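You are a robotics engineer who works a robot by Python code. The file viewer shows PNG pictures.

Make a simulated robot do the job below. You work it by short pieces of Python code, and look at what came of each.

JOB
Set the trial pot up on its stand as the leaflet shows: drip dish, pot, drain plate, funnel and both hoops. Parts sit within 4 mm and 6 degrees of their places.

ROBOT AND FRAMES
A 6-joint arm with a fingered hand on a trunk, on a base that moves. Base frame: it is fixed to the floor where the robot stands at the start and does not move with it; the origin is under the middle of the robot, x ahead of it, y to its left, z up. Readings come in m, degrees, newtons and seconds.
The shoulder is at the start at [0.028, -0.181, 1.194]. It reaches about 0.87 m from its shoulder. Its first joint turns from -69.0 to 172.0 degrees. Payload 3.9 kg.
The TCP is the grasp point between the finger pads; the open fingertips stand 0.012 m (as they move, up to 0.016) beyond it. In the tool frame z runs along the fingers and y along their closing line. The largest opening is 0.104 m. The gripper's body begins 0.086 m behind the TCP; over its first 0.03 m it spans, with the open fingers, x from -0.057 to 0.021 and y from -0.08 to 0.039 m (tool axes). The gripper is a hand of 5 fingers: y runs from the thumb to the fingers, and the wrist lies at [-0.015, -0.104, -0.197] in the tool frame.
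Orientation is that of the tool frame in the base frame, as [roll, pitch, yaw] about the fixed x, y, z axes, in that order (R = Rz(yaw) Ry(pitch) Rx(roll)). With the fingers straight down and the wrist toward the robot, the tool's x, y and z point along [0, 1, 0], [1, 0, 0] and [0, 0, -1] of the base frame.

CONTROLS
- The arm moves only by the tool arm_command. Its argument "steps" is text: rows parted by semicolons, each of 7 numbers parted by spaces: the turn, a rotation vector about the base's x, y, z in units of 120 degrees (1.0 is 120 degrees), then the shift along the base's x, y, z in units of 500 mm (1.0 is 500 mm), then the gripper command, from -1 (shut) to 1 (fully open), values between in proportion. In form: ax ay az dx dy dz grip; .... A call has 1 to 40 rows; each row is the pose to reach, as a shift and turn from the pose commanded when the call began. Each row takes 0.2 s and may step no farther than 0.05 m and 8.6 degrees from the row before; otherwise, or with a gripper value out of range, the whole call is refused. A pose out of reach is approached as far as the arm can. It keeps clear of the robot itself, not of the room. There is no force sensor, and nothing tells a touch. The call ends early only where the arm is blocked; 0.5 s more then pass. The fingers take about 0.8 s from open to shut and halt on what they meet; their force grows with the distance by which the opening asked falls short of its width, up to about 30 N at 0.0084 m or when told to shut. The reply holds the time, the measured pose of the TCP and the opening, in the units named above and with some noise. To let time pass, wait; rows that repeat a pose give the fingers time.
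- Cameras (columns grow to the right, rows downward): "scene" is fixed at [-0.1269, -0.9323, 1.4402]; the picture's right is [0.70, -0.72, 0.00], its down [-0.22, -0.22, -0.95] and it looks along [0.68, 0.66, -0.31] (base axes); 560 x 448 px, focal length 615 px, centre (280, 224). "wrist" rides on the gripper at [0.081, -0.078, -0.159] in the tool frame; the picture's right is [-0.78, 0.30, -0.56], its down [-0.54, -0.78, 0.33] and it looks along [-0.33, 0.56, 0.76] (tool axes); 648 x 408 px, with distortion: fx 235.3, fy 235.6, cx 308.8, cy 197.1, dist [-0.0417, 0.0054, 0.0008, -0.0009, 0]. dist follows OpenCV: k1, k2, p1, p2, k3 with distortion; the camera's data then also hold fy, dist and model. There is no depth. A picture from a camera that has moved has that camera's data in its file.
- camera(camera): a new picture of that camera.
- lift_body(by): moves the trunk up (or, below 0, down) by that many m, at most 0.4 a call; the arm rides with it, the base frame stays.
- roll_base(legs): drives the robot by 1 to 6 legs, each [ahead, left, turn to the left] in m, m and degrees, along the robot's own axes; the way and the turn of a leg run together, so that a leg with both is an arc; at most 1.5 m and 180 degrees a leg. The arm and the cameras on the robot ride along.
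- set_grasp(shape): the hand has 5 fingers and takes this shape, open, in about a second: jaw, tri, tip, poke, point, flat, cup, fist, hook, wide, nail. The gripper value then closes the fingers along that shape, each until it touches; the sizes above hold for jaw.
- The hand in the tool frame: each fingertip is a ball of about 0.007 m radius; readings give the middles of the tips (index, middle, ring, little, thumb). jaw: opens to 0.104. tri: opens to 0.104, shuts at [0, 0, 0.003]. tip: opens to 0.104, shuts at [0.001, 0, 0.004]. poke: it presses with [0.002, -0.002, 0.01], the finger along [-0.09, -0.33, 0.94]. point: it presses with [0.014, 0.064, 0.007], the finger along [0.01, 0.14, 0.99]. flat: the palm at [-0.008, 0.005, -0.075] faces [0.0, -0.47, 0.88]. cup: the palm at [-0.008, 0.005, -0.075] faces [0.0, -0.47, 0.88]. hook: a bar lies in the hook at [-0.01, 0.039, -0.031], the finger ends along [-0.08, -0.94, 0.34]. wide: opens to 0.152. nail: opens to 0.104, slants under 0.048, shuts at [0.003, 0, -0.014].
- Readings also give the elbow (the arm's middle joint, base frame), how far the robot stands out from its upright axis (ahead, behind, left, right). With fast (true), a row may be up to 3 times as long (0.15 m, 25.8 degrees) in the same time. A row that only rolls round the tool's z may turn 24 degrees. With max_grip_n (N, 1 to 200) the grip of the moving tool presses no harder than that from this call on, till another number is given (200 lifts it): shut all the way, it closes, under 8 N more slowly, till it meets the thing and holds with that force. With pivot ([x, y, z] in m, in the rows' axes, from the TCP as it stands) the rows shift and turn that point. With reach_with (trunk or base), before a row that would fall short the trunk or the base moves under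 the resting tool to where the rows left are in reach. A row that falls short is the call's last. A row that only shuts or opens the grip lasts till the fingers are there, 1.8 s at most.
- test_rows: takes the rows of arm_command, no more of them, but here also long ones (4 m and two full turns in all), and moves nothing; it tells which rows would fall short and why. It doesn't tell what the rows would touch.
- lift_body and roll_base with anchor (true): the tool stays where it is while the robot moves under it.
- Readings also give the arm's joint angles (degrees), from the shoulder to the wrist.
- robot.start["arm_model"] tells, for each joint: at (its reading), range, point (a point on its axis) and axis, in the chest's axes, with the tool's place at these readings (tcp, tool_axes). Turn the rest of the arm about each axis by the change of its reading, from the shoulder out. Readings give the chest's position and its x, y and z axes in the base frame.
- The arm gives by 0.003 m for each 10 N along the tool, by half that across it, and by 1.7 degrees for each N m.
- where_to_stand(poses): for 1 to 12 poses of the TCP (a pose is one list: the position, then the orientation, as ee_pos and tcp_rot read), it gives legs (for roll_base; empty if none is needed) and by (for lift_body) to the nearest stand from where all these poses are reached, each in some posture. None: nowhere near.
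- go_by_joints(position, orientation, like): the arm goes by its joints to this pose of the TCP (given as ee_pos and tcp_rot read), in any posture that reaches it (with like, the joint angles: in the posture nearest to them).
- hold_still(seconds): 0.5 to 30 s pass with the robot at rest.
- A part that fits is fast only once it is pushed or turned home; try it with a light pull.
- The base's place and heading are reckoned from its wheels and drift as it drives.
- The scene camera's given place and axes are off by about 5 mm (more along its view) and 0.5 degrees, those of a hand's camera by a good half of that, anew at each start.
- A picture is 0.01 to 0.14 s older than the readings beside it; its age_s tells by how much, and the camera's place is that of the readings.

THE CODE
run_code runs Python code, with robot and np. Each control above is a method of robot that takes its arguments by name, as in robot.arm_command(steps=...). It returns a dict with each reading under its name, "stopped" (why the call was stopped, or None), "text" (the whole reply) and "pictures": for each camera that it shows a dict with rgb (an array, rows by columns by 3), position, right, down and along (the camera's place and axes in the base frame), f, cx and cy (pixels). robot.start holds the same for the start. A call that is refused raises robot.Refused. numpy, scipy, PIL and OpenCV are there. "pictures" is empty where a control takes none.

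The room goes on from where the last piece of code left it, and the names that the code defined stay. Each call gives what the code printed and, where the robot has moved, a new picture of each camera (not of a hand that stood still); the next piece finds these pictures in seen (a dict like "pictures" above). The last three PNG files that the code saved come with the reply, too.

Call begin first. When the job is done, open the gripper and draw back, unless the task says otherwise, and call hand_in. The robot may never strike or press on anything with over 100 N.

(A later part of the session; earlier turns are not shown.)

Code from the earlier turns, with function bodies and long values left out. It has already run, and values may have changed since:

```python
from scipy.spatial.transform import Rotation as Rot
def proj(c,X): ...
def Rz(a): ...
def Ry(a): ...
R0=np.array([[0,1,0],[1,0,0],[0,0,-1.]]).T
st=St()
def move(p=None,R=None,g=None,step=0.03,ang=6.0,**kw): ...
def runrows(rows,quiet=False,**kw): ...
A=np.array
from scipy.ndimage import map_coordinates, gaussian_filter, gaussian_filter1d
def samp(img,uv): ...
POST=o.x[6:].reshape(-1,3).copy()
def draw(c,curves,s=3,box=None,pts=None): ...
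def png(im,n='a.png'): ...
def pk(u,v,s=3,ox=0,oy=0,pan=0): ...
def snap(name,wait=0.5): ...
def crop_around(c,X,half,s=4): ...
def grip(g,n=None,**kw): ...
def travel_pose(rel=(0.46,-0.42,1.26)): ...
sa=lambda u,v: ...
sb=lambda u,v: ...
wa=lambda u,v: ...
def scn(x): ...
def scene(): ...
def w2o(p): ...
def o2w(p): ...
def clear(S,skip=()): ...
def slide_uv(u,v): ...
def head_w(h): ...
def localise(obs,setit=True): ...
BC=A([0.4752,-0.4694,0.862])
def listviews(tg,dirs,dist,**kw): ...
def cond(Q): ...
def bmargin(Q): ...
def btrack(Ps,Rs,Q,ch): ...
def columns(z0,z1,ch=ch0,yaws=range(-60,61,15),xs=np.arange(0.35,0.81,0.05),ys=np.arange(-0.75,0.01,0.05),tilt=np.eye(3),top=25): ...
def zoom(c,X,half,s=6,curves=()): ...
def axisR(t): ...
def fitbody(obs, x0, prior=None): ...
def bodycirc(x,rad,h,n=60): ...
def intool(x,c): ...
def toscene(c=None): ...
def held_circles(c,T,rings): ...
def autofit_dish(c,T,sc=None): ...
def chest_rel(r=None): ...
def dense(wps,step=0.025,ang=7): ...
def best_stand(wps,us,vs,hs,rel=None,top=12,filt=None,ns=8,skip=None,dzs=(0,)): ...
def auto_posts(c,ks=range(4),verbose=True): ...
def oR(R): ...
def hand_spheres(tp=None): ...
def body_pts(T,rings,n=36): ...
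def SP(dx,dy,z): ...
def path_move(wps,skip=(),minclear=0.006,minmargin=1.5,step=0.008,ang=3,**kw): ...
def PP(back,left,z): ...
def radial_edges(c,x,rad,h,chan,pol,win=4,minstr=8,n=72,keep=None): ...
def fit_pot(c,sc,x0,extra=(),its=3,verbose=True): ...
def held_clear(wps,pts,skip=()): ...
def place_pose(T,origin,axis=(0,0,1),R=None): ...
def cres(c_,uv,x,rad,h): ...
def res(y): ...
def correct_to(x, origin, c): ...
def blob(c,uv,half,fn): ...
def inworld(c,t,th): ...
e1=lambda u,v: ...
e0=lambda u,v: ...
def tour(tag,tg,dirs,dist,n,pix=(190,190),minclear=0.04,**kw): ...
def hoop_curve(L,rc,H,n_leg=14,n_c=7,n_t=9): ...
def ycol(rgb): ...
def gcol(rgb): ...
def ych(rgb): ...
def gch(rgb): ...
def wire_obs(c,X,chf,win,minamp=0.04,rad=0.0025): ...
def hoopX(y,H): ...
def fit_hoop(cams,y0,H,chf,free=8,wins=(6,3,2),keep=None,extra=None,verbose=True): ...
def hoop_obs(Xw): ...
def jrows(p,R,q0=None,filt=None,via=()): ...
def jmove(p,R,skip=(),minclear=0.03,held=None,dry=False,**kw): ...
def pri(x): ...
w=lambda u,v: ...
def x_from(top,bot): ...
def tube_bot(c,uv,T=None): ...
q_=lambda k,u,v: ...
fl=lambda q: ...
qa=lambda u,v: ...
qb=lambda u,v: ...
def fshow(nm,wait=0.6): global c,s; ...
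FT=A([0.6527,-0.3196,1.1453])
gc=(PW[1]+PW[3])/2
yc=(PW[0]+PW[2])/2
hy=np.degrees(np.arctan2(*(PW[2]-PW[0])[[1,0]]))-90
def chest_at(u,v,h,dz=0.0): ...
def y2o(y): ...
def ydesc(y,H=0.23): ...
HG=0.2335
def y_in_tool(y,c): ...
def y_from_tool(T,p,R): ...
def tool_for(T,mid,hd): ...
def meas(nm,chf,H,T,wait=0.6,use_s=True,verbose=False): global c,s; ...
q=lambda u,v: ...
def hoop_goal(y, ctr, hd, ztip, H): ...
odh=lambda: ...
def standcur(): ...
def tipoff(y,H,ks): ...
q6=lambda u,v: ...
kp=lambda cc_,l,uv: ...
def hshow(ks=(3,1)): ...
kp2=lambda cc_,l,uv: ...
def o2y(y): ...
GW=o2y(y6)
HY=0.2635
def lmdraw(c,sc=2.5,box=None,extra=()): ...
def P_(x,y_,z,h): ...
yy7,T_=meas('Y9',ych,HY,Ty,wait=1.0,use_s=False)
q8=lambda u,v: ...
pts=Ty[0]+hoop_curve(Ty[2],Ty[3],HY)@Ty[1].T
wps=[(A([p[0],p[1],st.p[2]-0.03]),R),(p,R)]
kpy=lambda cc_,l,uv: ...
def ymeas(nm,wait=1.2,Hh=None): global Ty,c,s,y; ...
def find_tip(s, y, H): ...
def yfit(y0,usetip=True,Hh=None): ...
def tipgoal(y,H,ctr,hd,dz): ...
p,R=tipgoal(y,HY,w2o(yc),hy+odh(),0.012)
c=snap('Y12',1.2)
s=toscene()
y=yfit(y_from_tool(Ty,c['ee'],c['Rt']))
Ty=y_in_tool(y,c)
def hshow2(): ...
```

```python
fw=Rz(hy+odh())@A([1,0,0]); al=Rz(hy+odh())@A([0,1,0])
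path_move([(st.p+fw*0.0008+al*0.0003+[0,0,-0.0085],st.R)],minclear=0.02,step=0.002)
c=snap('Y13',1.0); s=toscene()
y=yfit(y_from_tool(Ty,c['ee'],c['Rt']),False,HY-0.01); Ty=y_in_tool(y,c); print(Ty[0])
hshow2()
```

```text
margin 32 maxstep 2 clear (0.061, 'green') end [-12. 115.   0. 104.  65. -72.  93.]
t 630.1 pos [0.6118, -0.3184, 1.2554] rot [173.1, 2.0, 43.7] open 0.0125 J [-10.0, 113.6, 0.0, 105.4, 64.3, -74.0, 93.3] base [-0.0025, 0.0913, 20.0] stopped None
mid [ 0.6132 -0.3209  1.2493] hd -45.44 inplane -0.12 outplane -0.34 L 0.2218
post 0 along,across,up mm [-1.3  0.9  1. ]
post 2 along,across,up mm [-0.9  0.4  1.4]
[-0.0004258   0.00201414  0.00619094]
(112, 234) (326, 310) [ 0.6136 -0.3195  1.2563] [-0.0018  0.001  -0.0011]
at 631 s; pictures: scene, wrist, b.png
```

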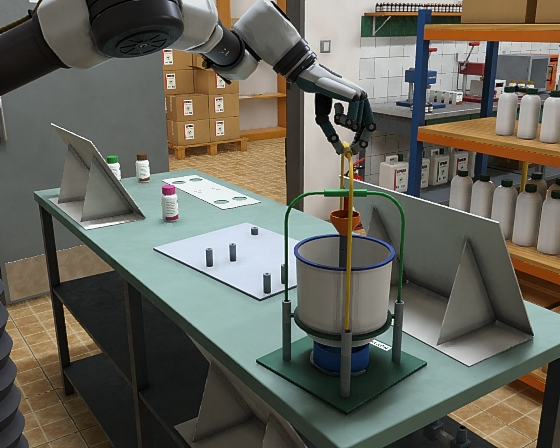

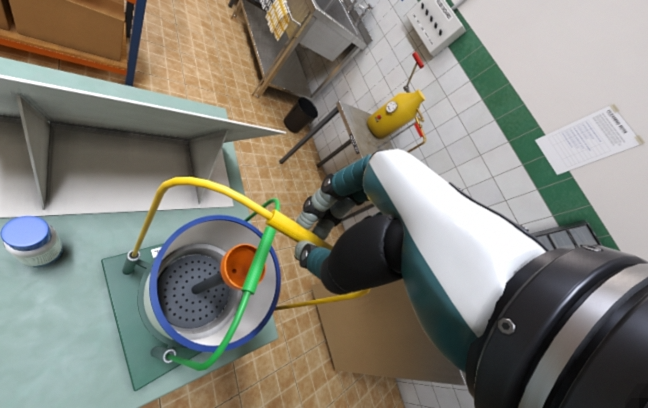

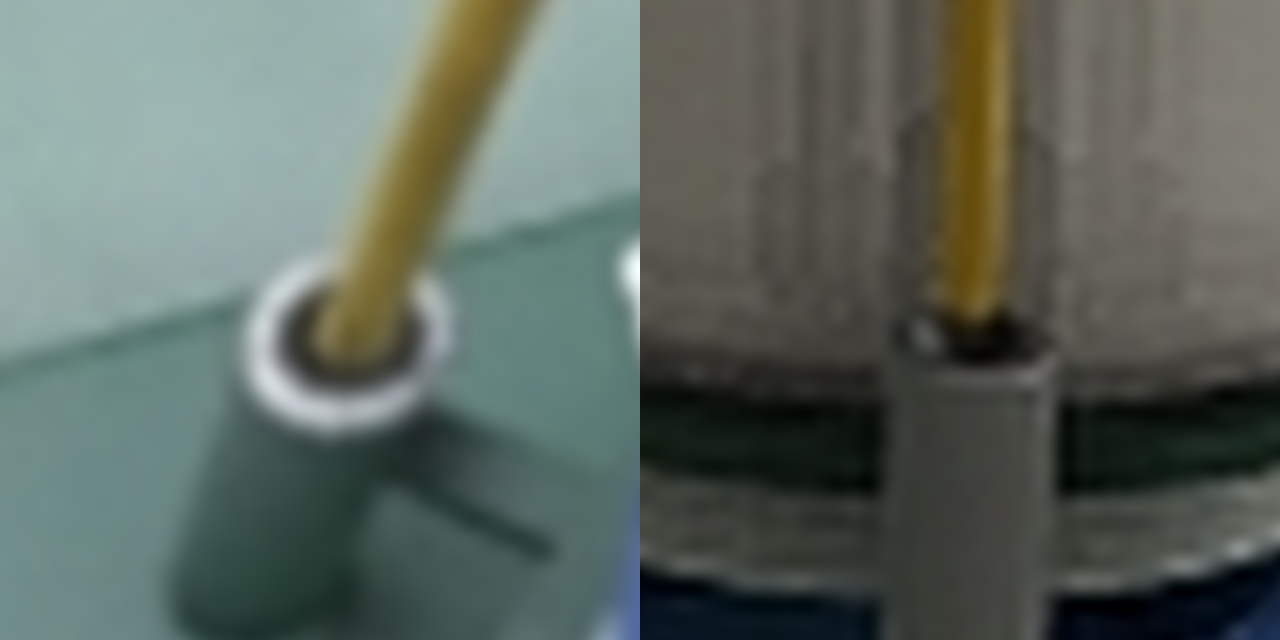

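```python
path_move([(st.p+[0,0,-0.010],st.R)],minclear=0.02,step=0.002)
c=snap('Y14',0.8); s=toscene()
y=yfit(y_from_tool(Ty,c['ee'],c['Rt']),False,HY-0.02); Ty=y_in_tool(y,c); print(Ty[0])
hshow2()
```

```text
margin 33 maxstep 2 clear (0.051, 'green') end [-12. 114.   0. 104.  64. -72.  94.]
t 632.5 pos [0.6138, -0.3181, 1.2442] rot [173.1, 2.1, 43.6] open 0.0125 J [-11.1, 112.8, 0.0, 105.7, 62.9, -73.7, 94.3] base [-0.0025, 0.0912, 20.0] stopped None
mid [ 0.6152 -0.3207  1.2386] hd -45.05 inplane 0.19 outplane -0.54 L 0.2218
post 0 along,across,up mm [-1.1 -0.1 -9.1]
post 2 along,across,up mm [-0.7  0.9 -9.9]
[-0.00055064  0.0020898   0.00599751]
(113, 233) (326, 310) [ 0.6136 -0.3195  1.2463] [ 0.0002  0.0014 -0.002 ]
at 633 s; pictures: scene, wrist, b.png
```

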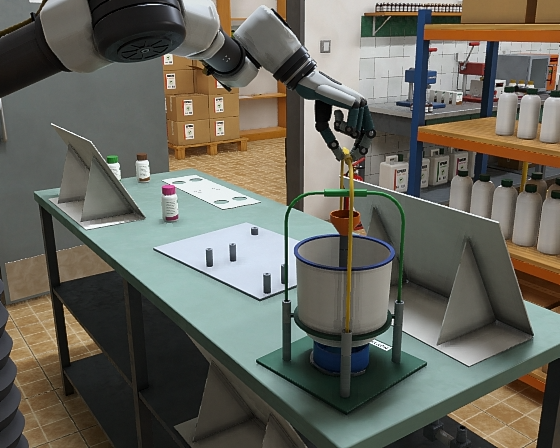

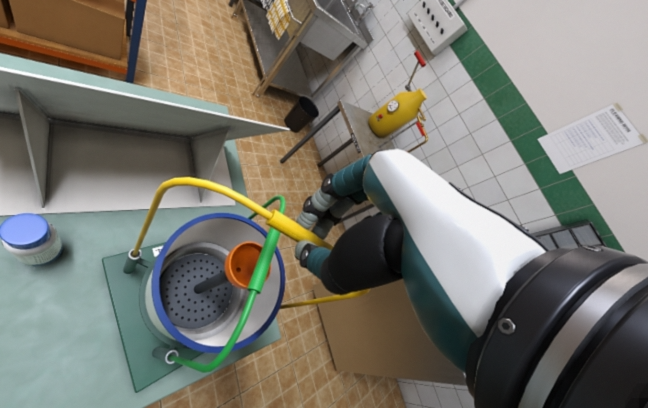

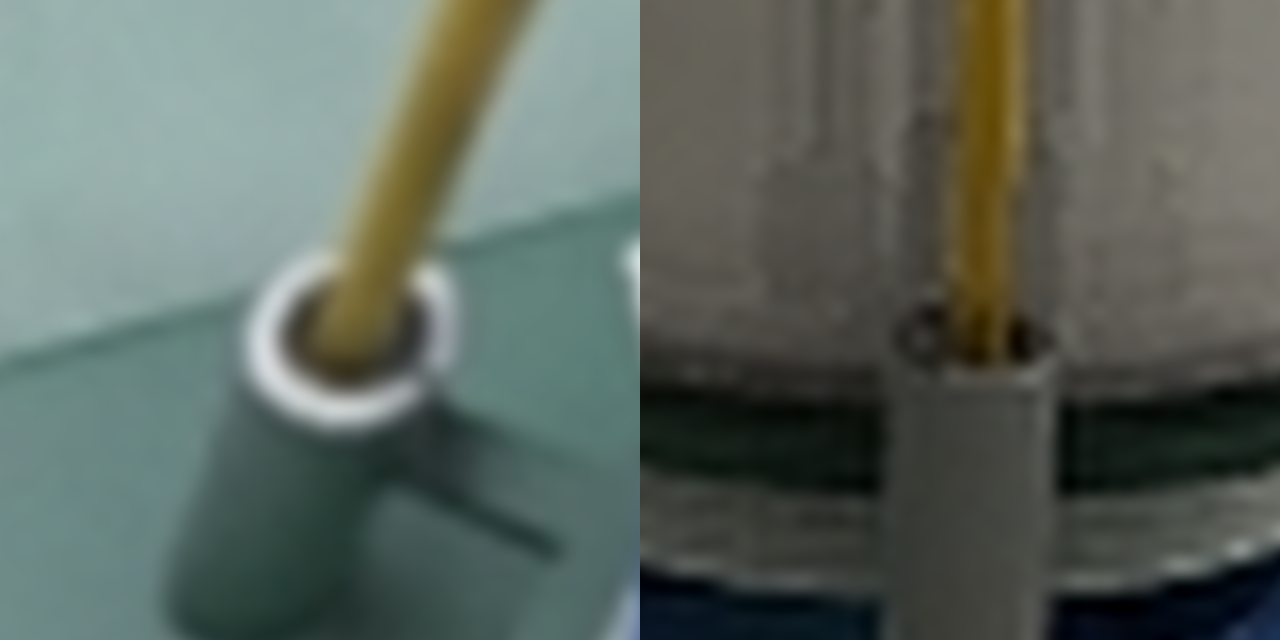

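```python
X=hoopX(y,HY); tipmid=(X[0]+X[-1])/2
Rd=Rot.from_rotvec(-al*np.radians(0.4)).as_matrix()
p=tipmid+Rd@(st.p-tipmid); print(p-st.p, (p-st.p)@fw)
path_move([(p+[0,0,-0.005],Rd@st.R),(p+[0,0,-0.028],Rd@st.R)],minclear=0.005,step=0.003)
c=snap('Y15',0.8); s=toscene()
kpy=lambda cc_,l,uv:not((cc_['f']<400 and l[0]<0 and l[2]<-0.16) or (cc_['f']>400 and l[0]>0 and uv[1]>207))
y=yfit(y_from_tool(Ty,c['ee'],c['Rt']),False,HY-0.05); Ty=y_in_tool(y,c); print(Ty[0],st.p,c['ee']-st.p,y[:3]-w2o(yc))
png(draw(s,[],8,(280,130,410,260)),'b.png')
```

```text
[-1.33164327e-03  1.34559580e-03 -2.53786552e-06] -0.0018931196108445065
margin 34 maxstep 2 clear (0.023, 'green') end [-15. 111.   0. 105.  59. -72.  97.]
t 635.7 pos [0.6107, -0.3174, 1.2169] rot [172.7, 2.1, 43.6] open 0.0126 J [-13.0, 109.2, 0.0, 107.1, 57.9, -74.2, 96.8] base [-0.0025, 0.0913, 20.0] stopped None
mid [ 0.613  -0.3196  1.2103] hd -45.45 inplane -0.11 outplane 0.19 L 0.2218
post 0 along,across,up mm [ -0.5  -0.4 -38. ]
post 2 along,across,up mm [ -0.1  -1.  -37.6]
[0.00034106 0.00224294 0.0072103 ] [ 0.6122686  -0.31819     1.21830262] [-0.0014686   0.00079    -0.00110262] [-0.0006946  -0.000475    0.22568579]
at 637 s; pictures: scene, wrist, b.png
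```

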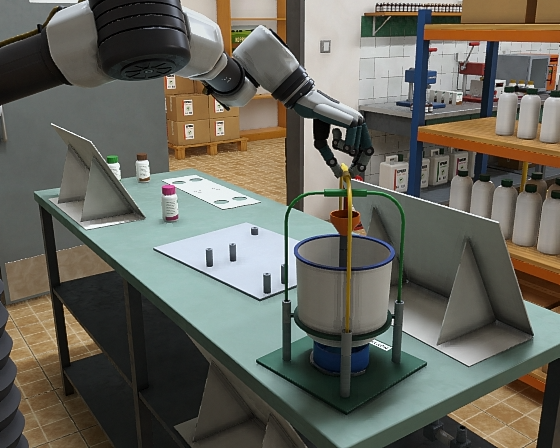

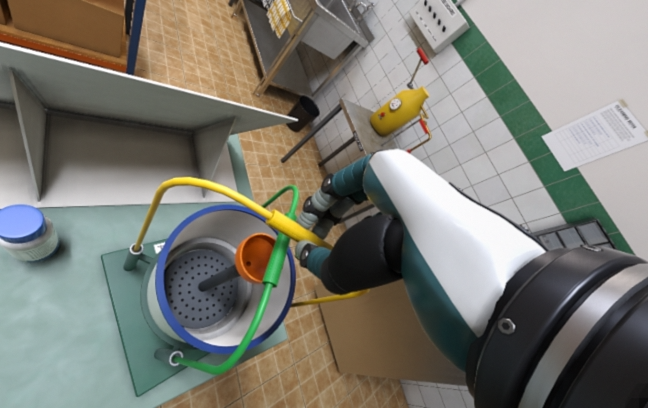

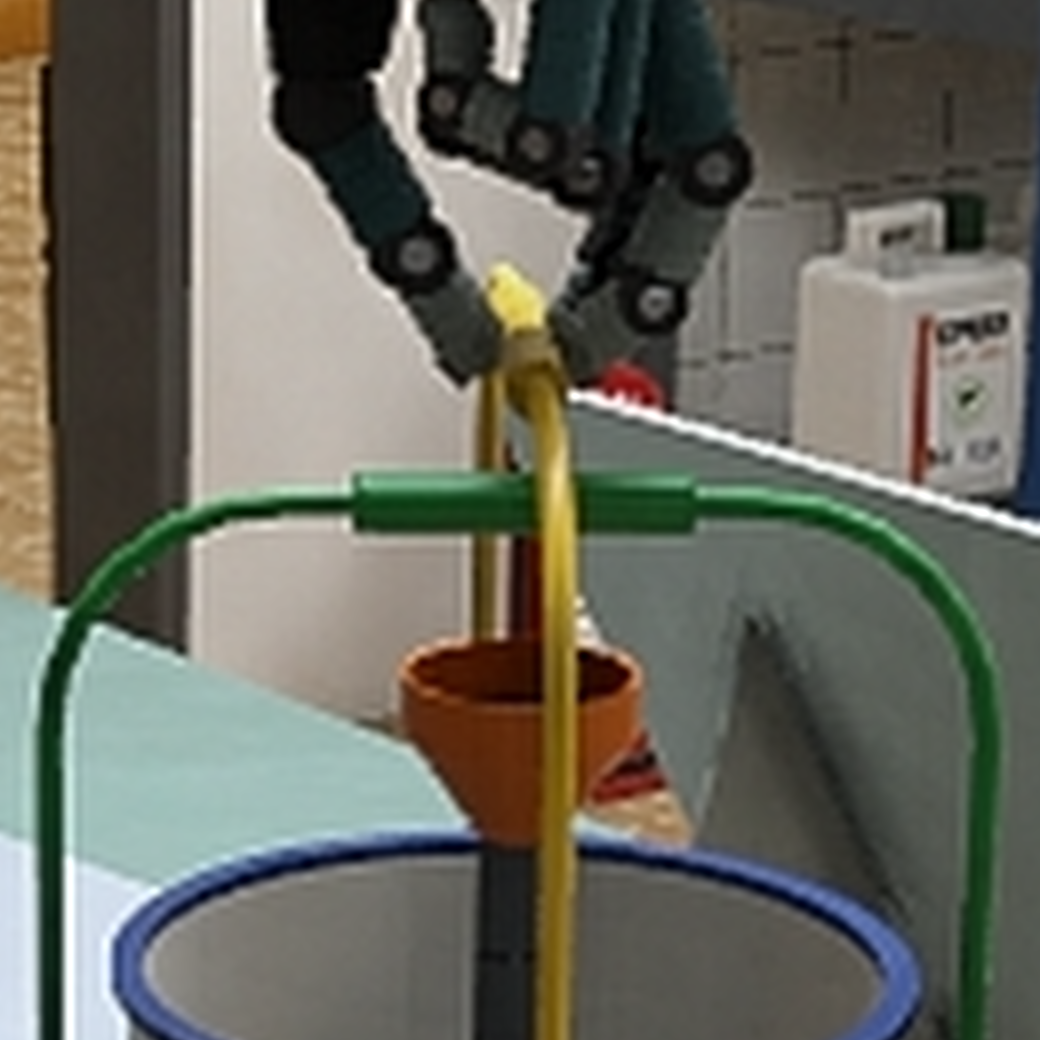

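```python
path_move([(st.p+[0,0,-0.005],st.R)],minclear=0.005,step=0.0015)
c=snap('Y16',0.6); s=toscene(); s16=s
y=yfit(y_from_tool(Ty,c['ee'],c['Rt']),False,HY-0.05); Ty=y_in_tool(y,c); print(Ty[0],st.p,c['ee']-st.p,y[:3]-w2o(yc))
path_move([(st.p+[0,0,-0.002],st.R)],minclear=0.005,step=0.0015)
c=snap('Y17',0.6); s=toscene()
y=yfit(y_from_tool(Ty,c['ee'],c['Rt']),False,HY-0.05); Ty=y_in_tool(y,c); print(Ty[0],st.p,c['ee']-st.p,y[:3]-w2o(yc))
png(np.hstack([draw(k,[],14,(320,150,375,205)) for k in (s16,s)]),'b.png')
```

```text
margin 37 maxstep 2 clear (0.018, 'green') end [-15. 110.   0. 106.  59. -72.  97.]
t 637.7 pos [0.6095, -0.3172, 1.213] rot [172.5, 2.0, 43.7] open 0.0126 J [-13.5, 109.0, 0.0, 107.0, 57.4, -73.9, 97.1] base [-0.0025, 0.0912, 20.0] stopped None
mid [ 0.6123 -0.3193  1.207 ] hd -45.19 inplane -0.21 outplane 0.18 L 0.2218
post 0 along,across,up mm [ -0.4  -0.1 -41.5]
post 2 along,across,up mm [  0.    0.3 -40.8]
[0.00083982 0.00270665 0.00631618] [ 0.6122686  -0.31819     1.21330262] [-0.0028686   0.00099    -0.00040262] [-1.45126388e-03 -1.53341635e-04  2.22319847e-01]
margin 37 maxstep 2 clear (0.016, 'green') end [-15. 110.   0. 106.  58. -72.  97.]
t 638.8 pos [0.6098, -0.3174, 1.2128] rot [172.5, 2.0, 43.7] open 0.0129 J [-13.7, 109.1, 0.0, 106.9, 57.4, -73.7, 97.2] base [-0.0025, 0.0912, 20.0] stopped None
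mid [ 0.6125 -0.3194  1.2073] hd -45.14 inplane -0.16 outplane 0.11 L 0.2218
post 0 along,across,up mm [ -0.5  -0.2 -41.1]
post 2 along,across,up mm [ -0.1   0.4 -40.6]
[0.00074917 0.00260595 0.00573248] [ 0.6122686  -0.31819     1.21130262] [-0.0024686   0.00079     0.00139738] [-0.00121683 -0.00028235  0.22269435]
at 639 s; pictures: scene, wrist, b.png
```

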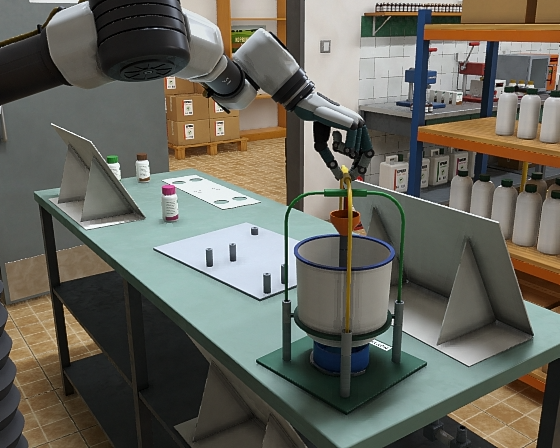

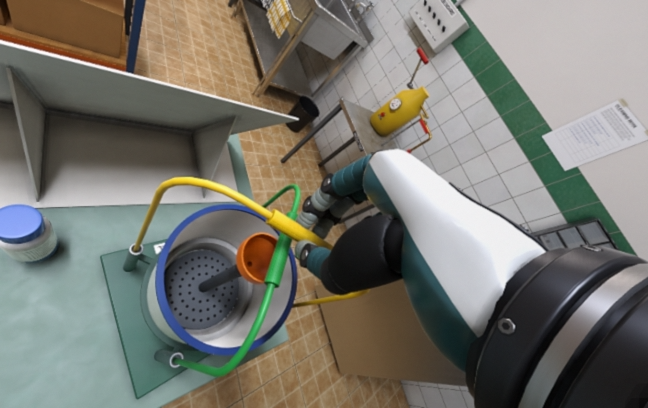

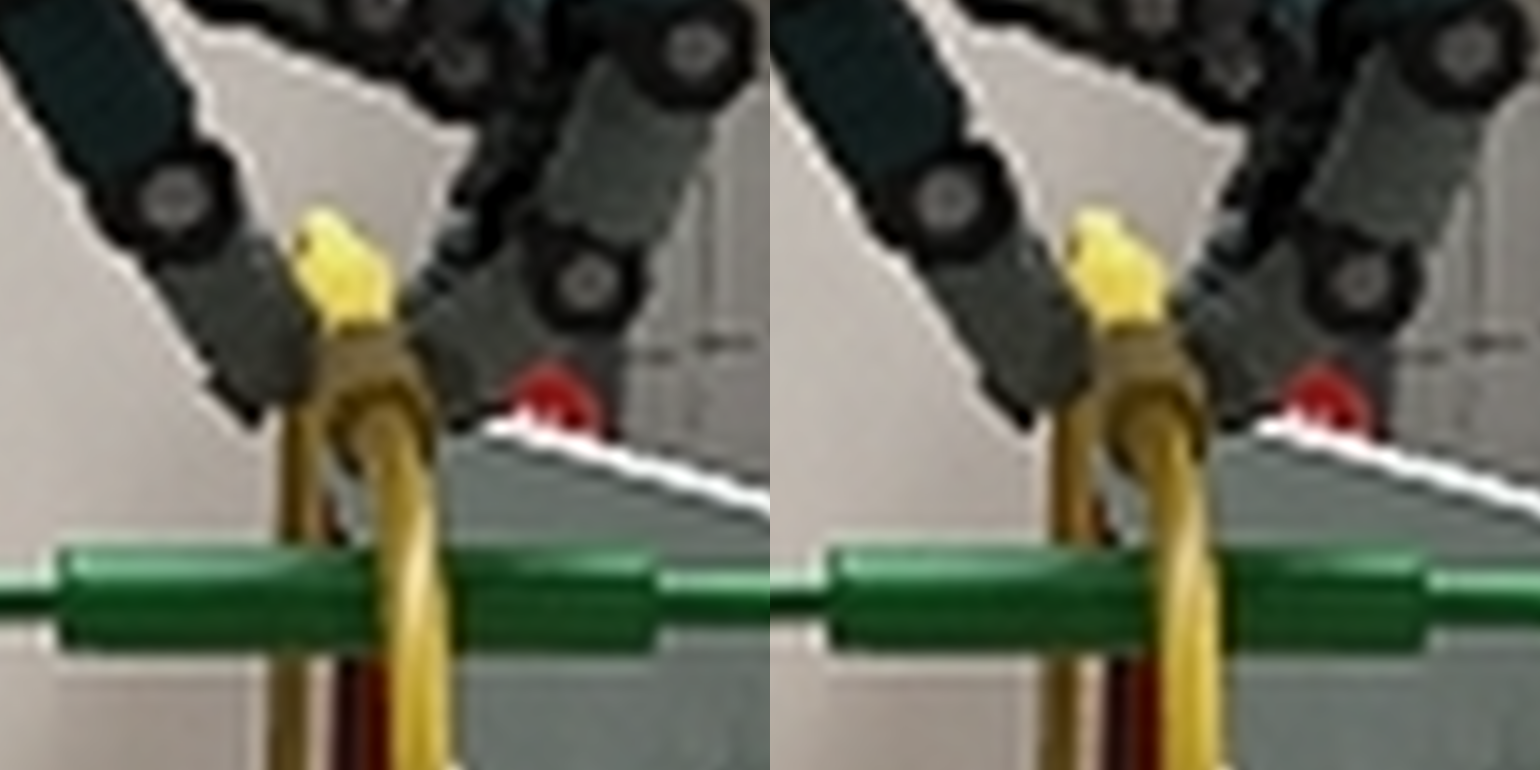

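```python
move(st.p+[0,0,0.0025],step=0.002)
runrows([(st.p,st.R,g) for g in (-0.82,-0.75,-0.68,-0.6,-0.5,-0.4,-0.35,-0.35)])
c=snap('Y18',1.0); s=toscene()
y=yfit(y,False,HY-0.05); print(y_in_tool(y,c)[0],y[:3]-w2o(yc))
move(st.p+[0,0,0.03],step=0.006); move(st.p+[0,0,0.07],step=0.02)
c=snap('Y19',1.5); s=toscene()
y=yfit(y,False,HY-0.05); print(y[:3]-w2o(yc))
yg_=fit_hoop([c,s],y2o(GW),HG-0.05,gch,free=6,wins=(5,3,2)); ydesc(yg_); tipoff(yg_,HG,(1,3)); print(yg_[:3]-w2o(gc))
png(draw(c,[hoopX(y,HY-0.04),hoopX(yg_,HG-0.04)]+standcur(),5,(80,170,400,408)),'a.png')
png(draw(s,[],5,(250,140,440,420)),'b.png')
```

```text
t 639.9 pos [0.6094, -0.3169, 1.213] rot [172.6, 2.0, 43.7] open 0.0129 J [-13.6, 109.1, 0.0, 107.0, 57.5, -73.8, 97.2] base [-0.0026, 0.0913, 20.0] stopped None
t 642.3 pos [0.6108, -0.317, 1.2127] rot [172.7, 2.1, 43.5] open 0.0316 J [-13.6, 109.1, 0.0, 107.1, 57.5, -73.8, 97.3] base [-0.0026, 0.0912, 20.0] stopped None
mid [ 0.6043 -0.3121  1.209 ] hd -45.46 inplane -0.11 outplane 2.75 L 0.2218
post 0 along,across,up mm [ -1.5  -0.6 -39. ]
post 2 along,across,up mm [ -1.1  -1.3 -38.7]
[-0.001133   -0.00840315  0.00260642] [-0.00945313  0.00707233  0.22435146]
t 644.8 pos [0.6111, -0.3181, 1.2433] rot [172.7, 2.1, 43.5] open 0.0316 J [-10.7, 111.8, 0.0, 106.4, 61.6, -74.5, 94.7] base [-0.0026, 0.0913, 20.0] stopped None
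t 646.2 pos [0.6114, -0.318, 1.3126] rot [172.7, 2.0, 43.6] open 0.0316 J [-6.8, 120.4, 0.0, 102.9, 72.4, -73.6, 89.2] base [-0.0026, 0.0913, 20.0] stopped None
mid [ 0.6057 -0.3119  1.2073] hd -45.21 inplane 0.14 outplane 2.35 L 0.2218
post 0 along,across,up mm [ -1.4  -0.2 -40.3]
post 2 along,across,up mm [ -1.    0.2 -40.9]
[-0.00805638  0.00726268  0.22269842]
n [43, 51] med 0.21
mid [ 0.6151 -0.3181  1.1787] hd 44.93 inplane -0.13 outplane 0.11 L 0.1976
post 1 along,across,up mm [ -0.2  -2.7 -39.8]
post 3 along,across,up mm [  0.5  -1.9 -39. ]
[0.00157033 0.00102727 0.19410774]
at 648 s; pictures: scene, wrist, a.png, b.png
```

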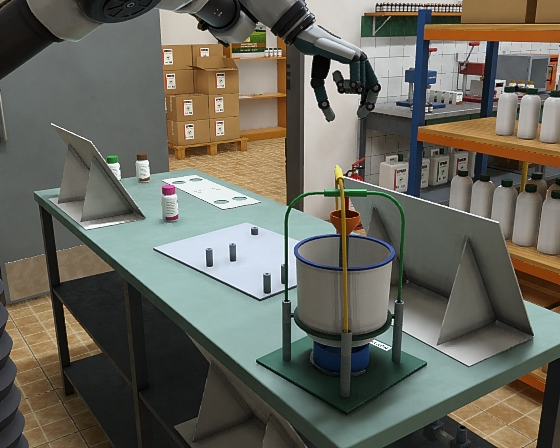

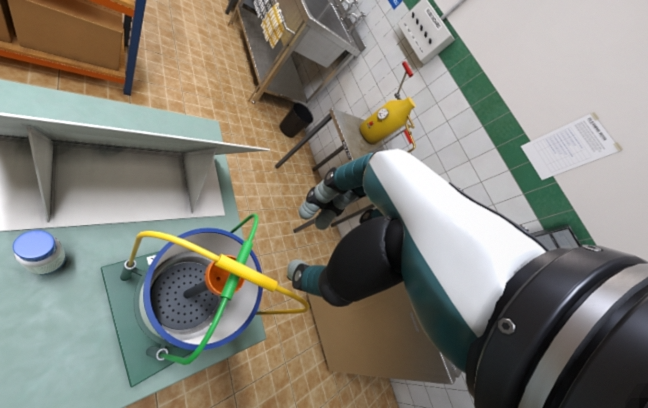

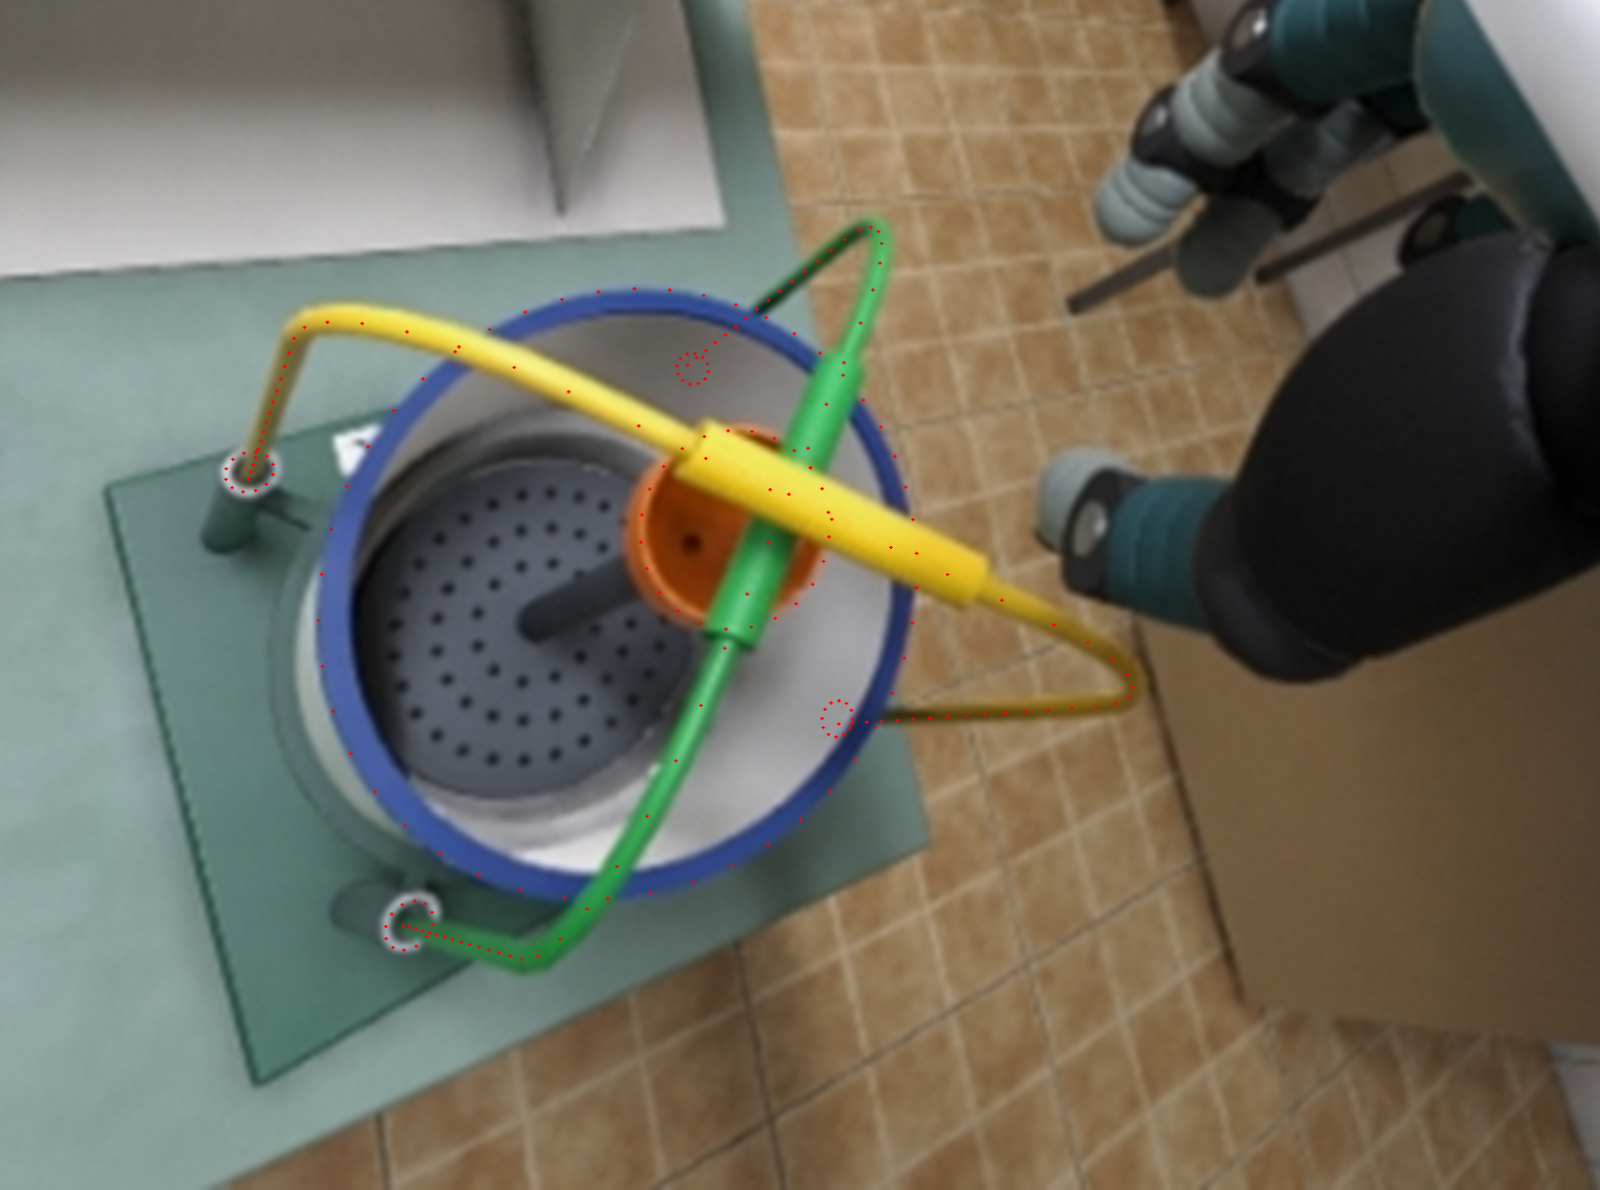

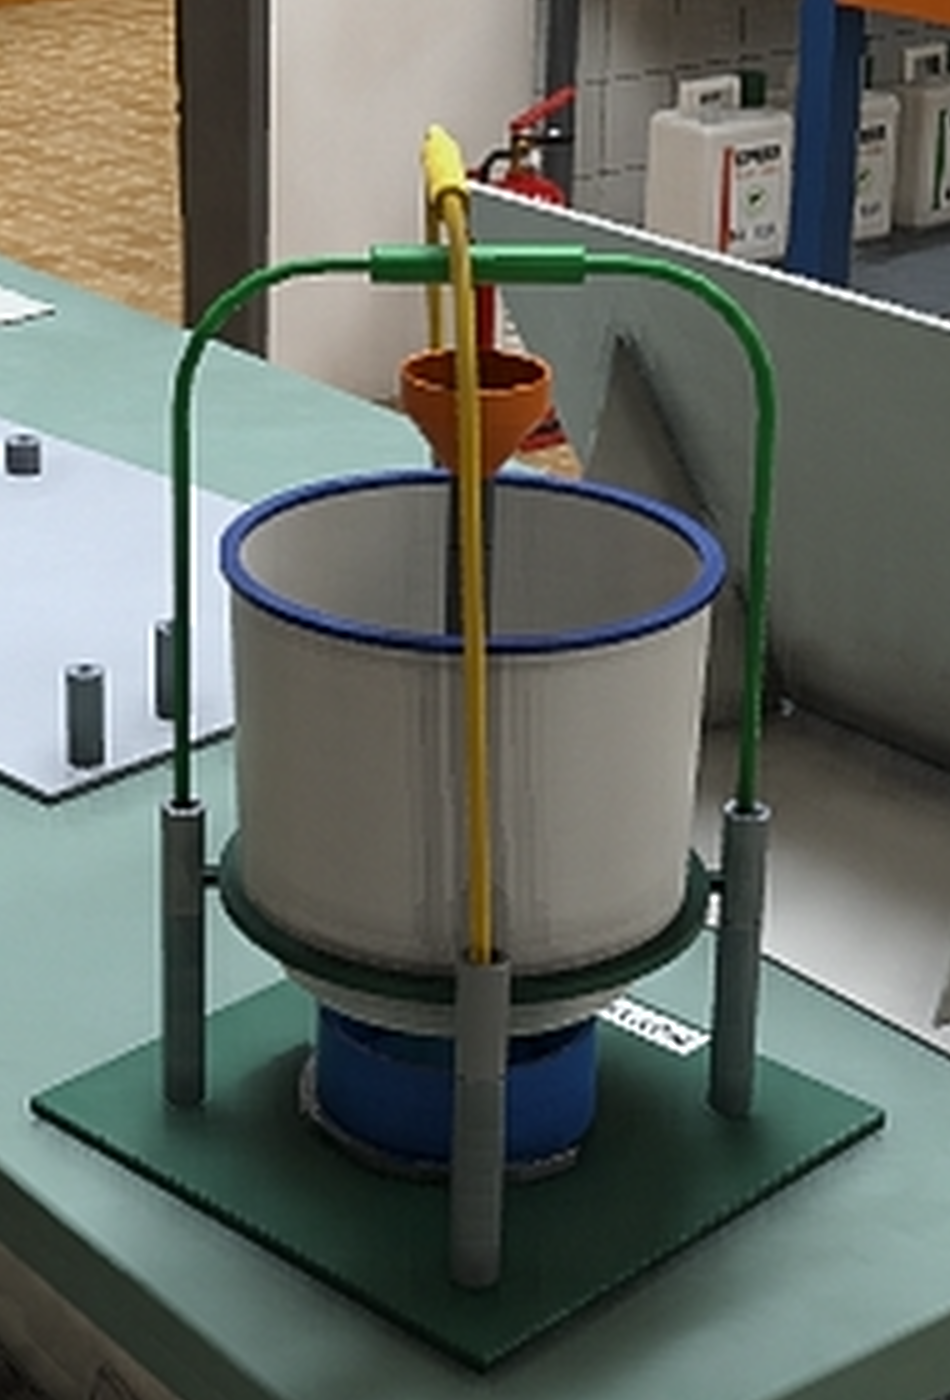

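```python
Rk=Rz(hy+odh())@Ry(-7)@R0
tgt=y[:3]+[0,0,0.001]-Rk@A([0,-0.001,0.0022])
path_move([(tgt+[0,0,0.035],Rk,-0.35)],minclear=0.01,step=0.015)
c=snap('Y20',0.6); s=toscene()
y=yfit(y,False,HY-0.05); print(y_in_tool(y,c)[0],c['ee']-st.p)
path_move([(tgt,Rk,-0.35)],minclear=0.005,step=0.006)
c=snap('Y21',0.6); s=toscene()
y=yfit(y,False,HY-0.05); print(y_in_tool(y,c)[0],c['ee']-st.p)
png(np.hstack([draw(s,[],14,(312,145,372,205)),draw(c,[],7,(240,170,360,290))]),'b.png')
```

```text
margin 29 maxstep 3 clear (0.046, 'green') end [ -7. 107.   0. 107.  59. -76.  93.]
t 649.2 pos [0.6048, -0.3122, 1.2442] rot [172.9, 0.1, 44.9] open 0.0316 J [-6.5, 107.3, 0.0, 108.7, 59.0, -77.1, 93.3] base [-0.0025, 0.0912, 20.0] stopped None
mid [ 0.6049 -0.312   1.2061] hd -45.69 inplane -0.30 outplane 2.83 L 0.2218
post 0 along,across,up mm [ -0.2  -1.  -42.2]
post 2 along,across,up mm [  0.2  -2.5 -41.2]
[ 0.00031264 -0.00499245  0.03783978] [-1.27844793e-03 -9.70628345e-06 -1.34336177e-03]
margin 36 maxstep 2 clear (0.011, 'green') end [-10. 104.   0. 108.  55. -75.  95.]
t 651.5 pos [0.6039, -0.3128, 1.2093] rot [172.9, 0.1, 44.9] open 0.0316 J [-9.1, 102.9, 0.0, 109.5, 53.7, -77.2, 95.1] base [-0.0025, 0.0913, 20.0] stopped None
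mid [ 0.6043 -0.3122  1.2088] hd -45.52 inplane -0.24 outplane 2.77 L 0.2218
post 0 along,across,up mm [ -1.   -0.8 -39.5]
post 2 along,across,up mm [ -0.6  -1.6 -38.6]
[ 0.000763   -0.00025726  0.00049953] [-0.00227845 -0.00050971 -0.00134336]
at 652 s; pictures: scene, wrist, b.png
```

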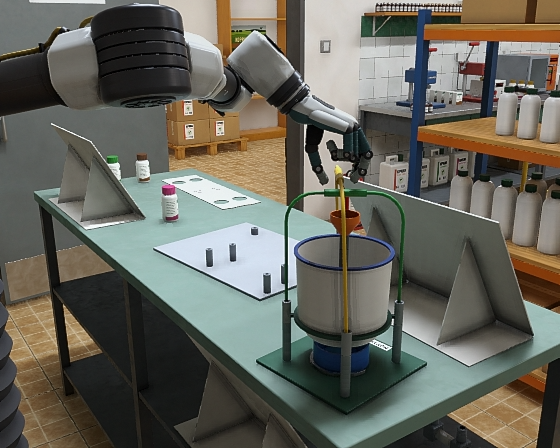

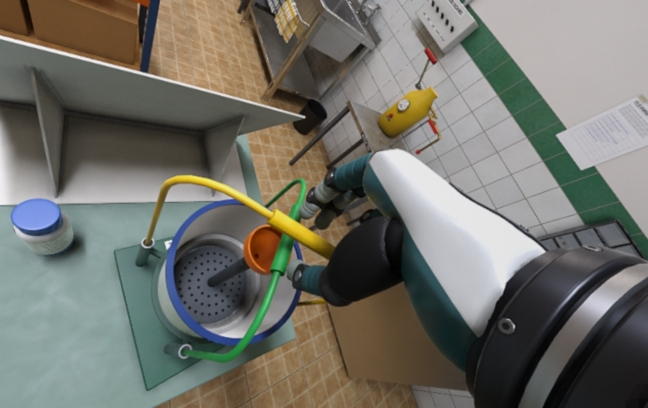

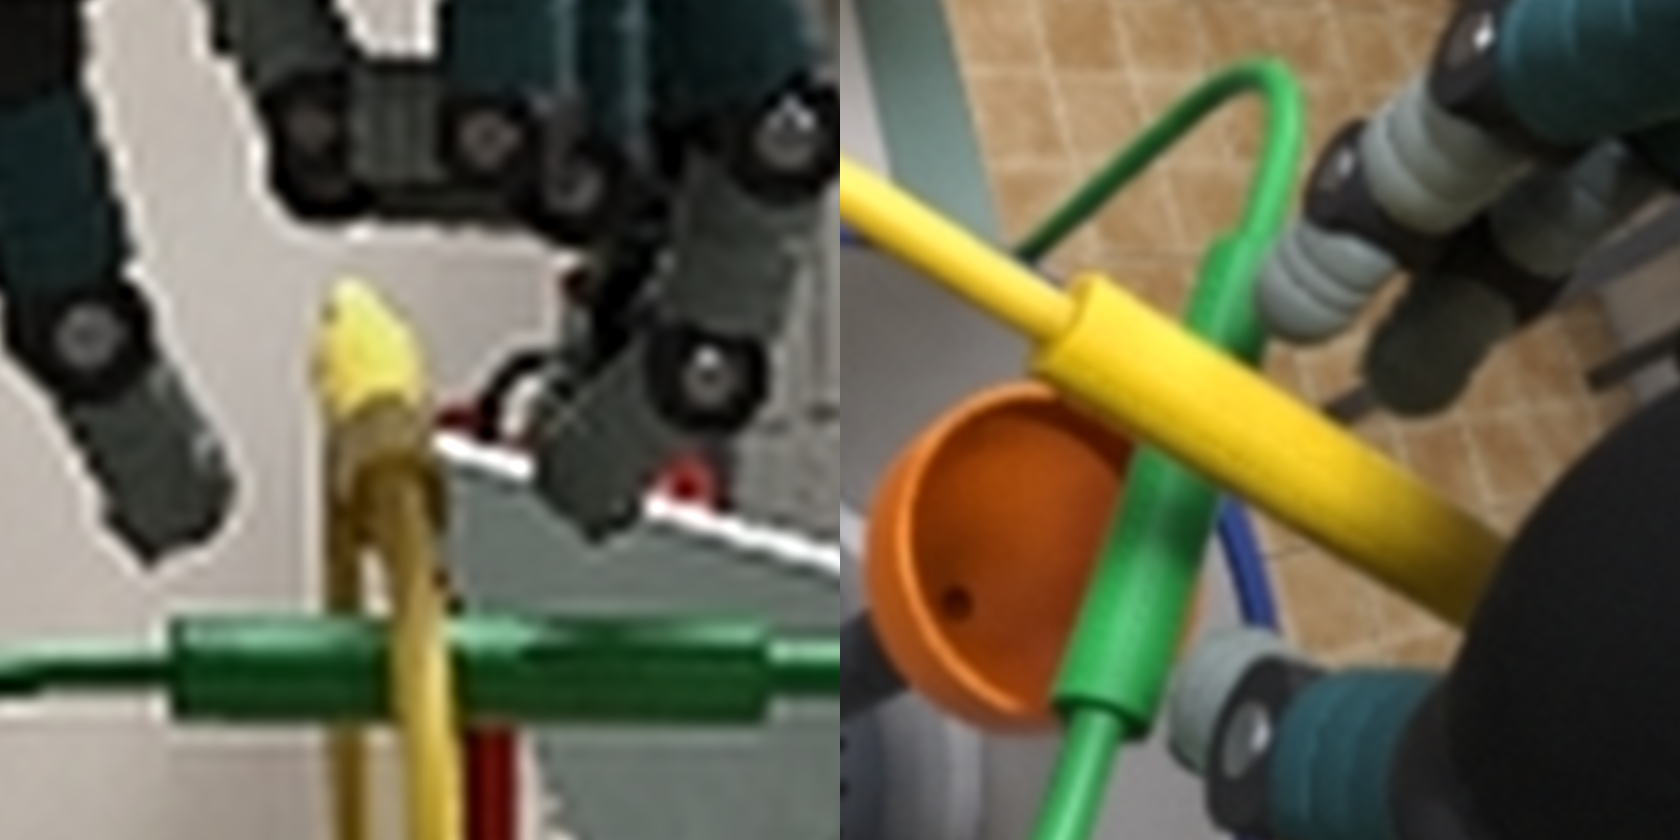

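```python
move(st.p+A([0,0,0.0025])+fw*0.001,step=0.002)
runrows([(st.p,st.R,g) for g in (-0.45,-0.55,-0.62,-0.69,-0.76,-0.83,-0.89,-0.89,-0.89)])
move(st.p+A([0,0,0.005]),step=0.002)
c=snap('Y22',0.8); s=toscene()
y=yfit(y+np.r_[0,0,0.005,np.zeros(5)],False,HY-0.05); print(y_in_tool(y,c)[0],c['ee']-st.p,st.last['opening'],(y[:3]-w2o(yc))@fw)
png(np.hstack([draw(s,[],14,(312,145,372,205)),draw(c,[],7,(240,170,360,290))]),'b.png')
```

```text
t 653.0 pos [0.605, -0.3125, 1.2126] rot [172.9, 0.1, 44.9] open 0.0316 J [-9.1, 103.5, 0.0, 109.3, 54.2, -76.9, 95.0] base [-0.0025, 0.0913, 20.0] stopped None
t 655.8 pos [0.606, -0.3136, 1.214] rot [172.7, 0.1, 44.9] open 0.0127 J [-9.0, 103.6, 0.0, 109.1, 54.3, -76.9, 94.9] base [-0.0026, 0.0913, 20.0] stopped None
t 656.8 pos [0.6055, -0.3127, 1.217] rot [173.0, 0.1, 44.7] open 0.0119 J [-8.6, 103.9, 0.0, 109.2, 54.9, -77.1, 94.6] base [-0.0025, 0.0912, 20.0] stopped None
mid [ 0.6075 -0.3135  1.212 ] hd -45.24 inplane -0.08 outplane 1.93 L 0.2218
post 0 along,across,up mm [ -0.2  -0.6 -36.1]
post 2 along,across,up mm [  0.1  -0.4 -35.9]
[0.00097812 0.00128634 0.00516579] [-0.00138186  0.00030108 -0.00114336] 0.012 -0.00838439669368499
at 658 s; pictures: scene, wrist, b.png
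```

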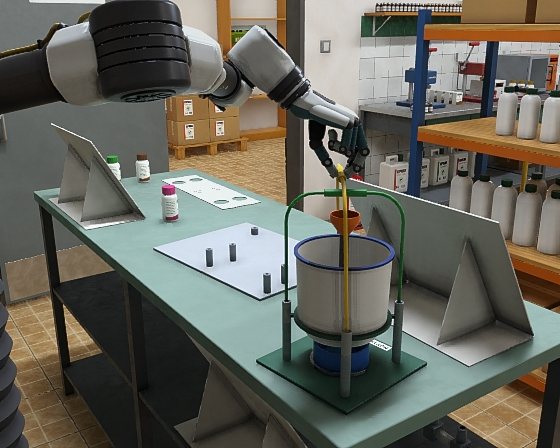

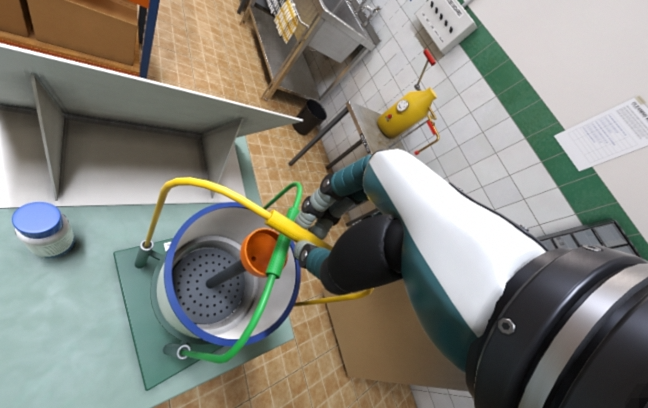

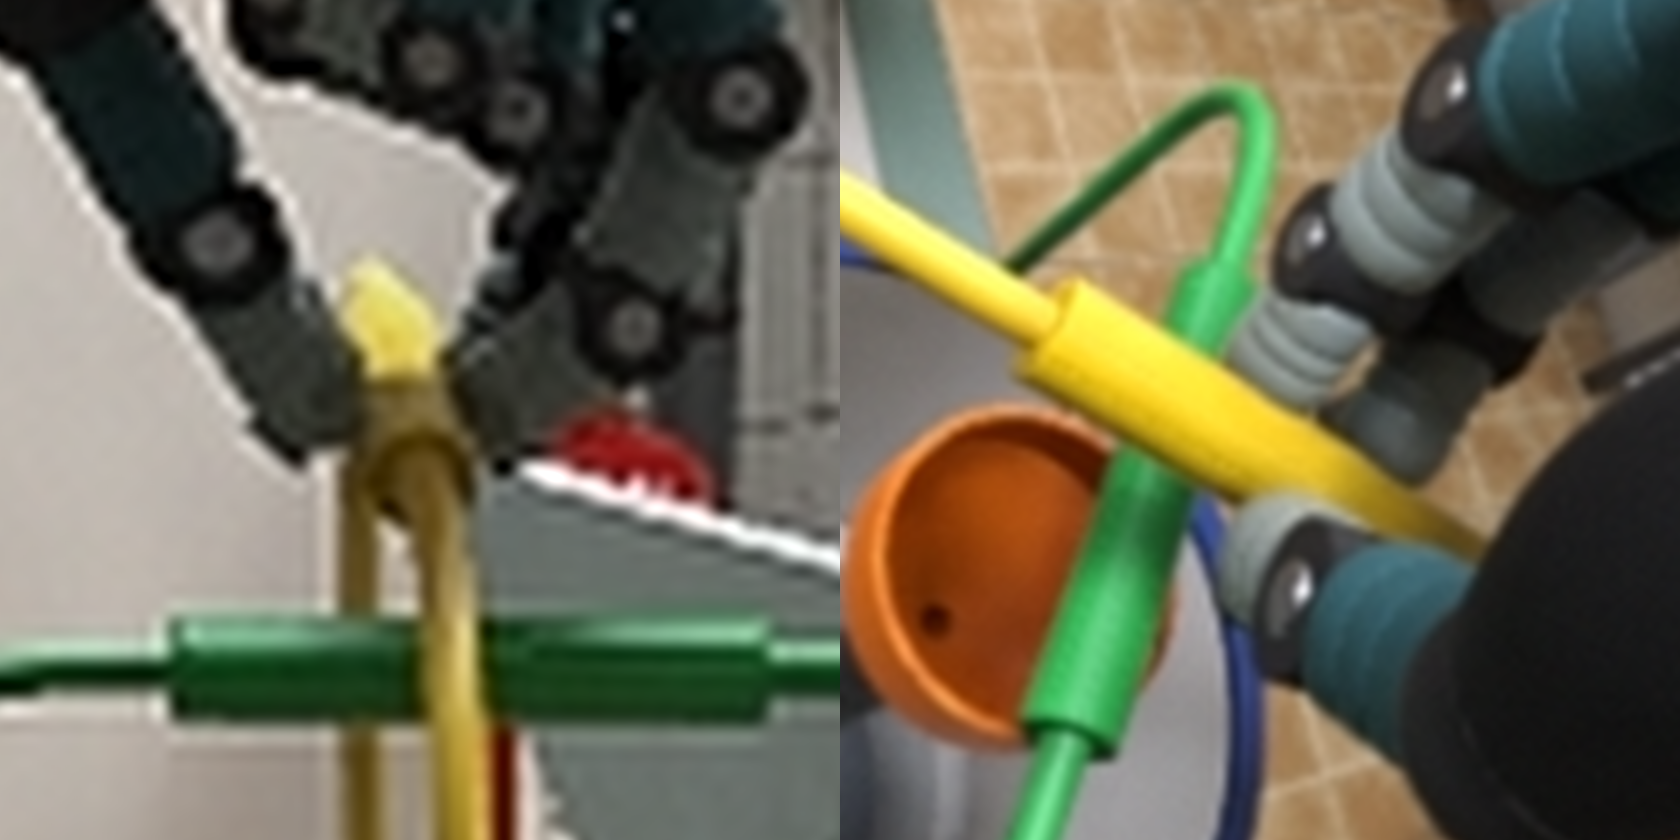

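```python
Rd=Rot.from_rotvec(al*np.radians(2.2)).as_matrix()
p=y[:3]+fw*0.0056+Rd@(st.p-y[:3]); y0=y.copy(); y0[:3]+=fw*0.0056; y0[3:6]=Rot.from_matrix(Rot.from_rotvec(al*np.radians(1.7)).as_matrix()@Rot.from_rotvec(y[3:6]).as_matrix()).as_rotvec()
path_move([(p,Rd@st.R)],minclear=0.005,step=0.001,ang=0.4)
c=snap('Y23',0.8); s=toscene()
y=yfit(y0,False,HY-0.05); print(y_in_tool(y,c)[0],c['ee']-st.p,st.last['opening'],'top',(y[:3]-w2o(yc))@fw,(y[:3]-w2o(yc))@al)
hshow2()
```

```text
margin 39 maxstep 5 clear (0.023, 'green') end [-11. 108.   0. 105.  60. -72.  93.]
t 659.1 pos [0.6092, -0.3174, 1.216] rot [175.0, 0.1, 44.8] open 0.012 J [-10.1, 106.4, 0.0, 106.7, 59.0, -74.0, 93.7] base [-0.0025, 0.0912, 20.0] stopped None
mid [ 0.6113 -0.3184  1.2103] hd -45.38 inplane -0.12 outplane 0.55 L 0.2218
post 0 along,across,up mm [ -0.9  -0.1 -38. ]
post 2 along,across,up mm [ -0.5  -0.4 -37.6]
[0.0007327  0.00176344 0.00573046] [-1.78647713e-03 -5.13000835e-05 -2.26650517e-03] 0.012 top -0.0022346483463685373 -0.001196665119667366
(126, 223) (326, 310) [ 0.611  -0.3172  1.2182] [-0.0018 -0.0001 -0.0023]
at 660 s; pictures: scene, wrist, b.png
```

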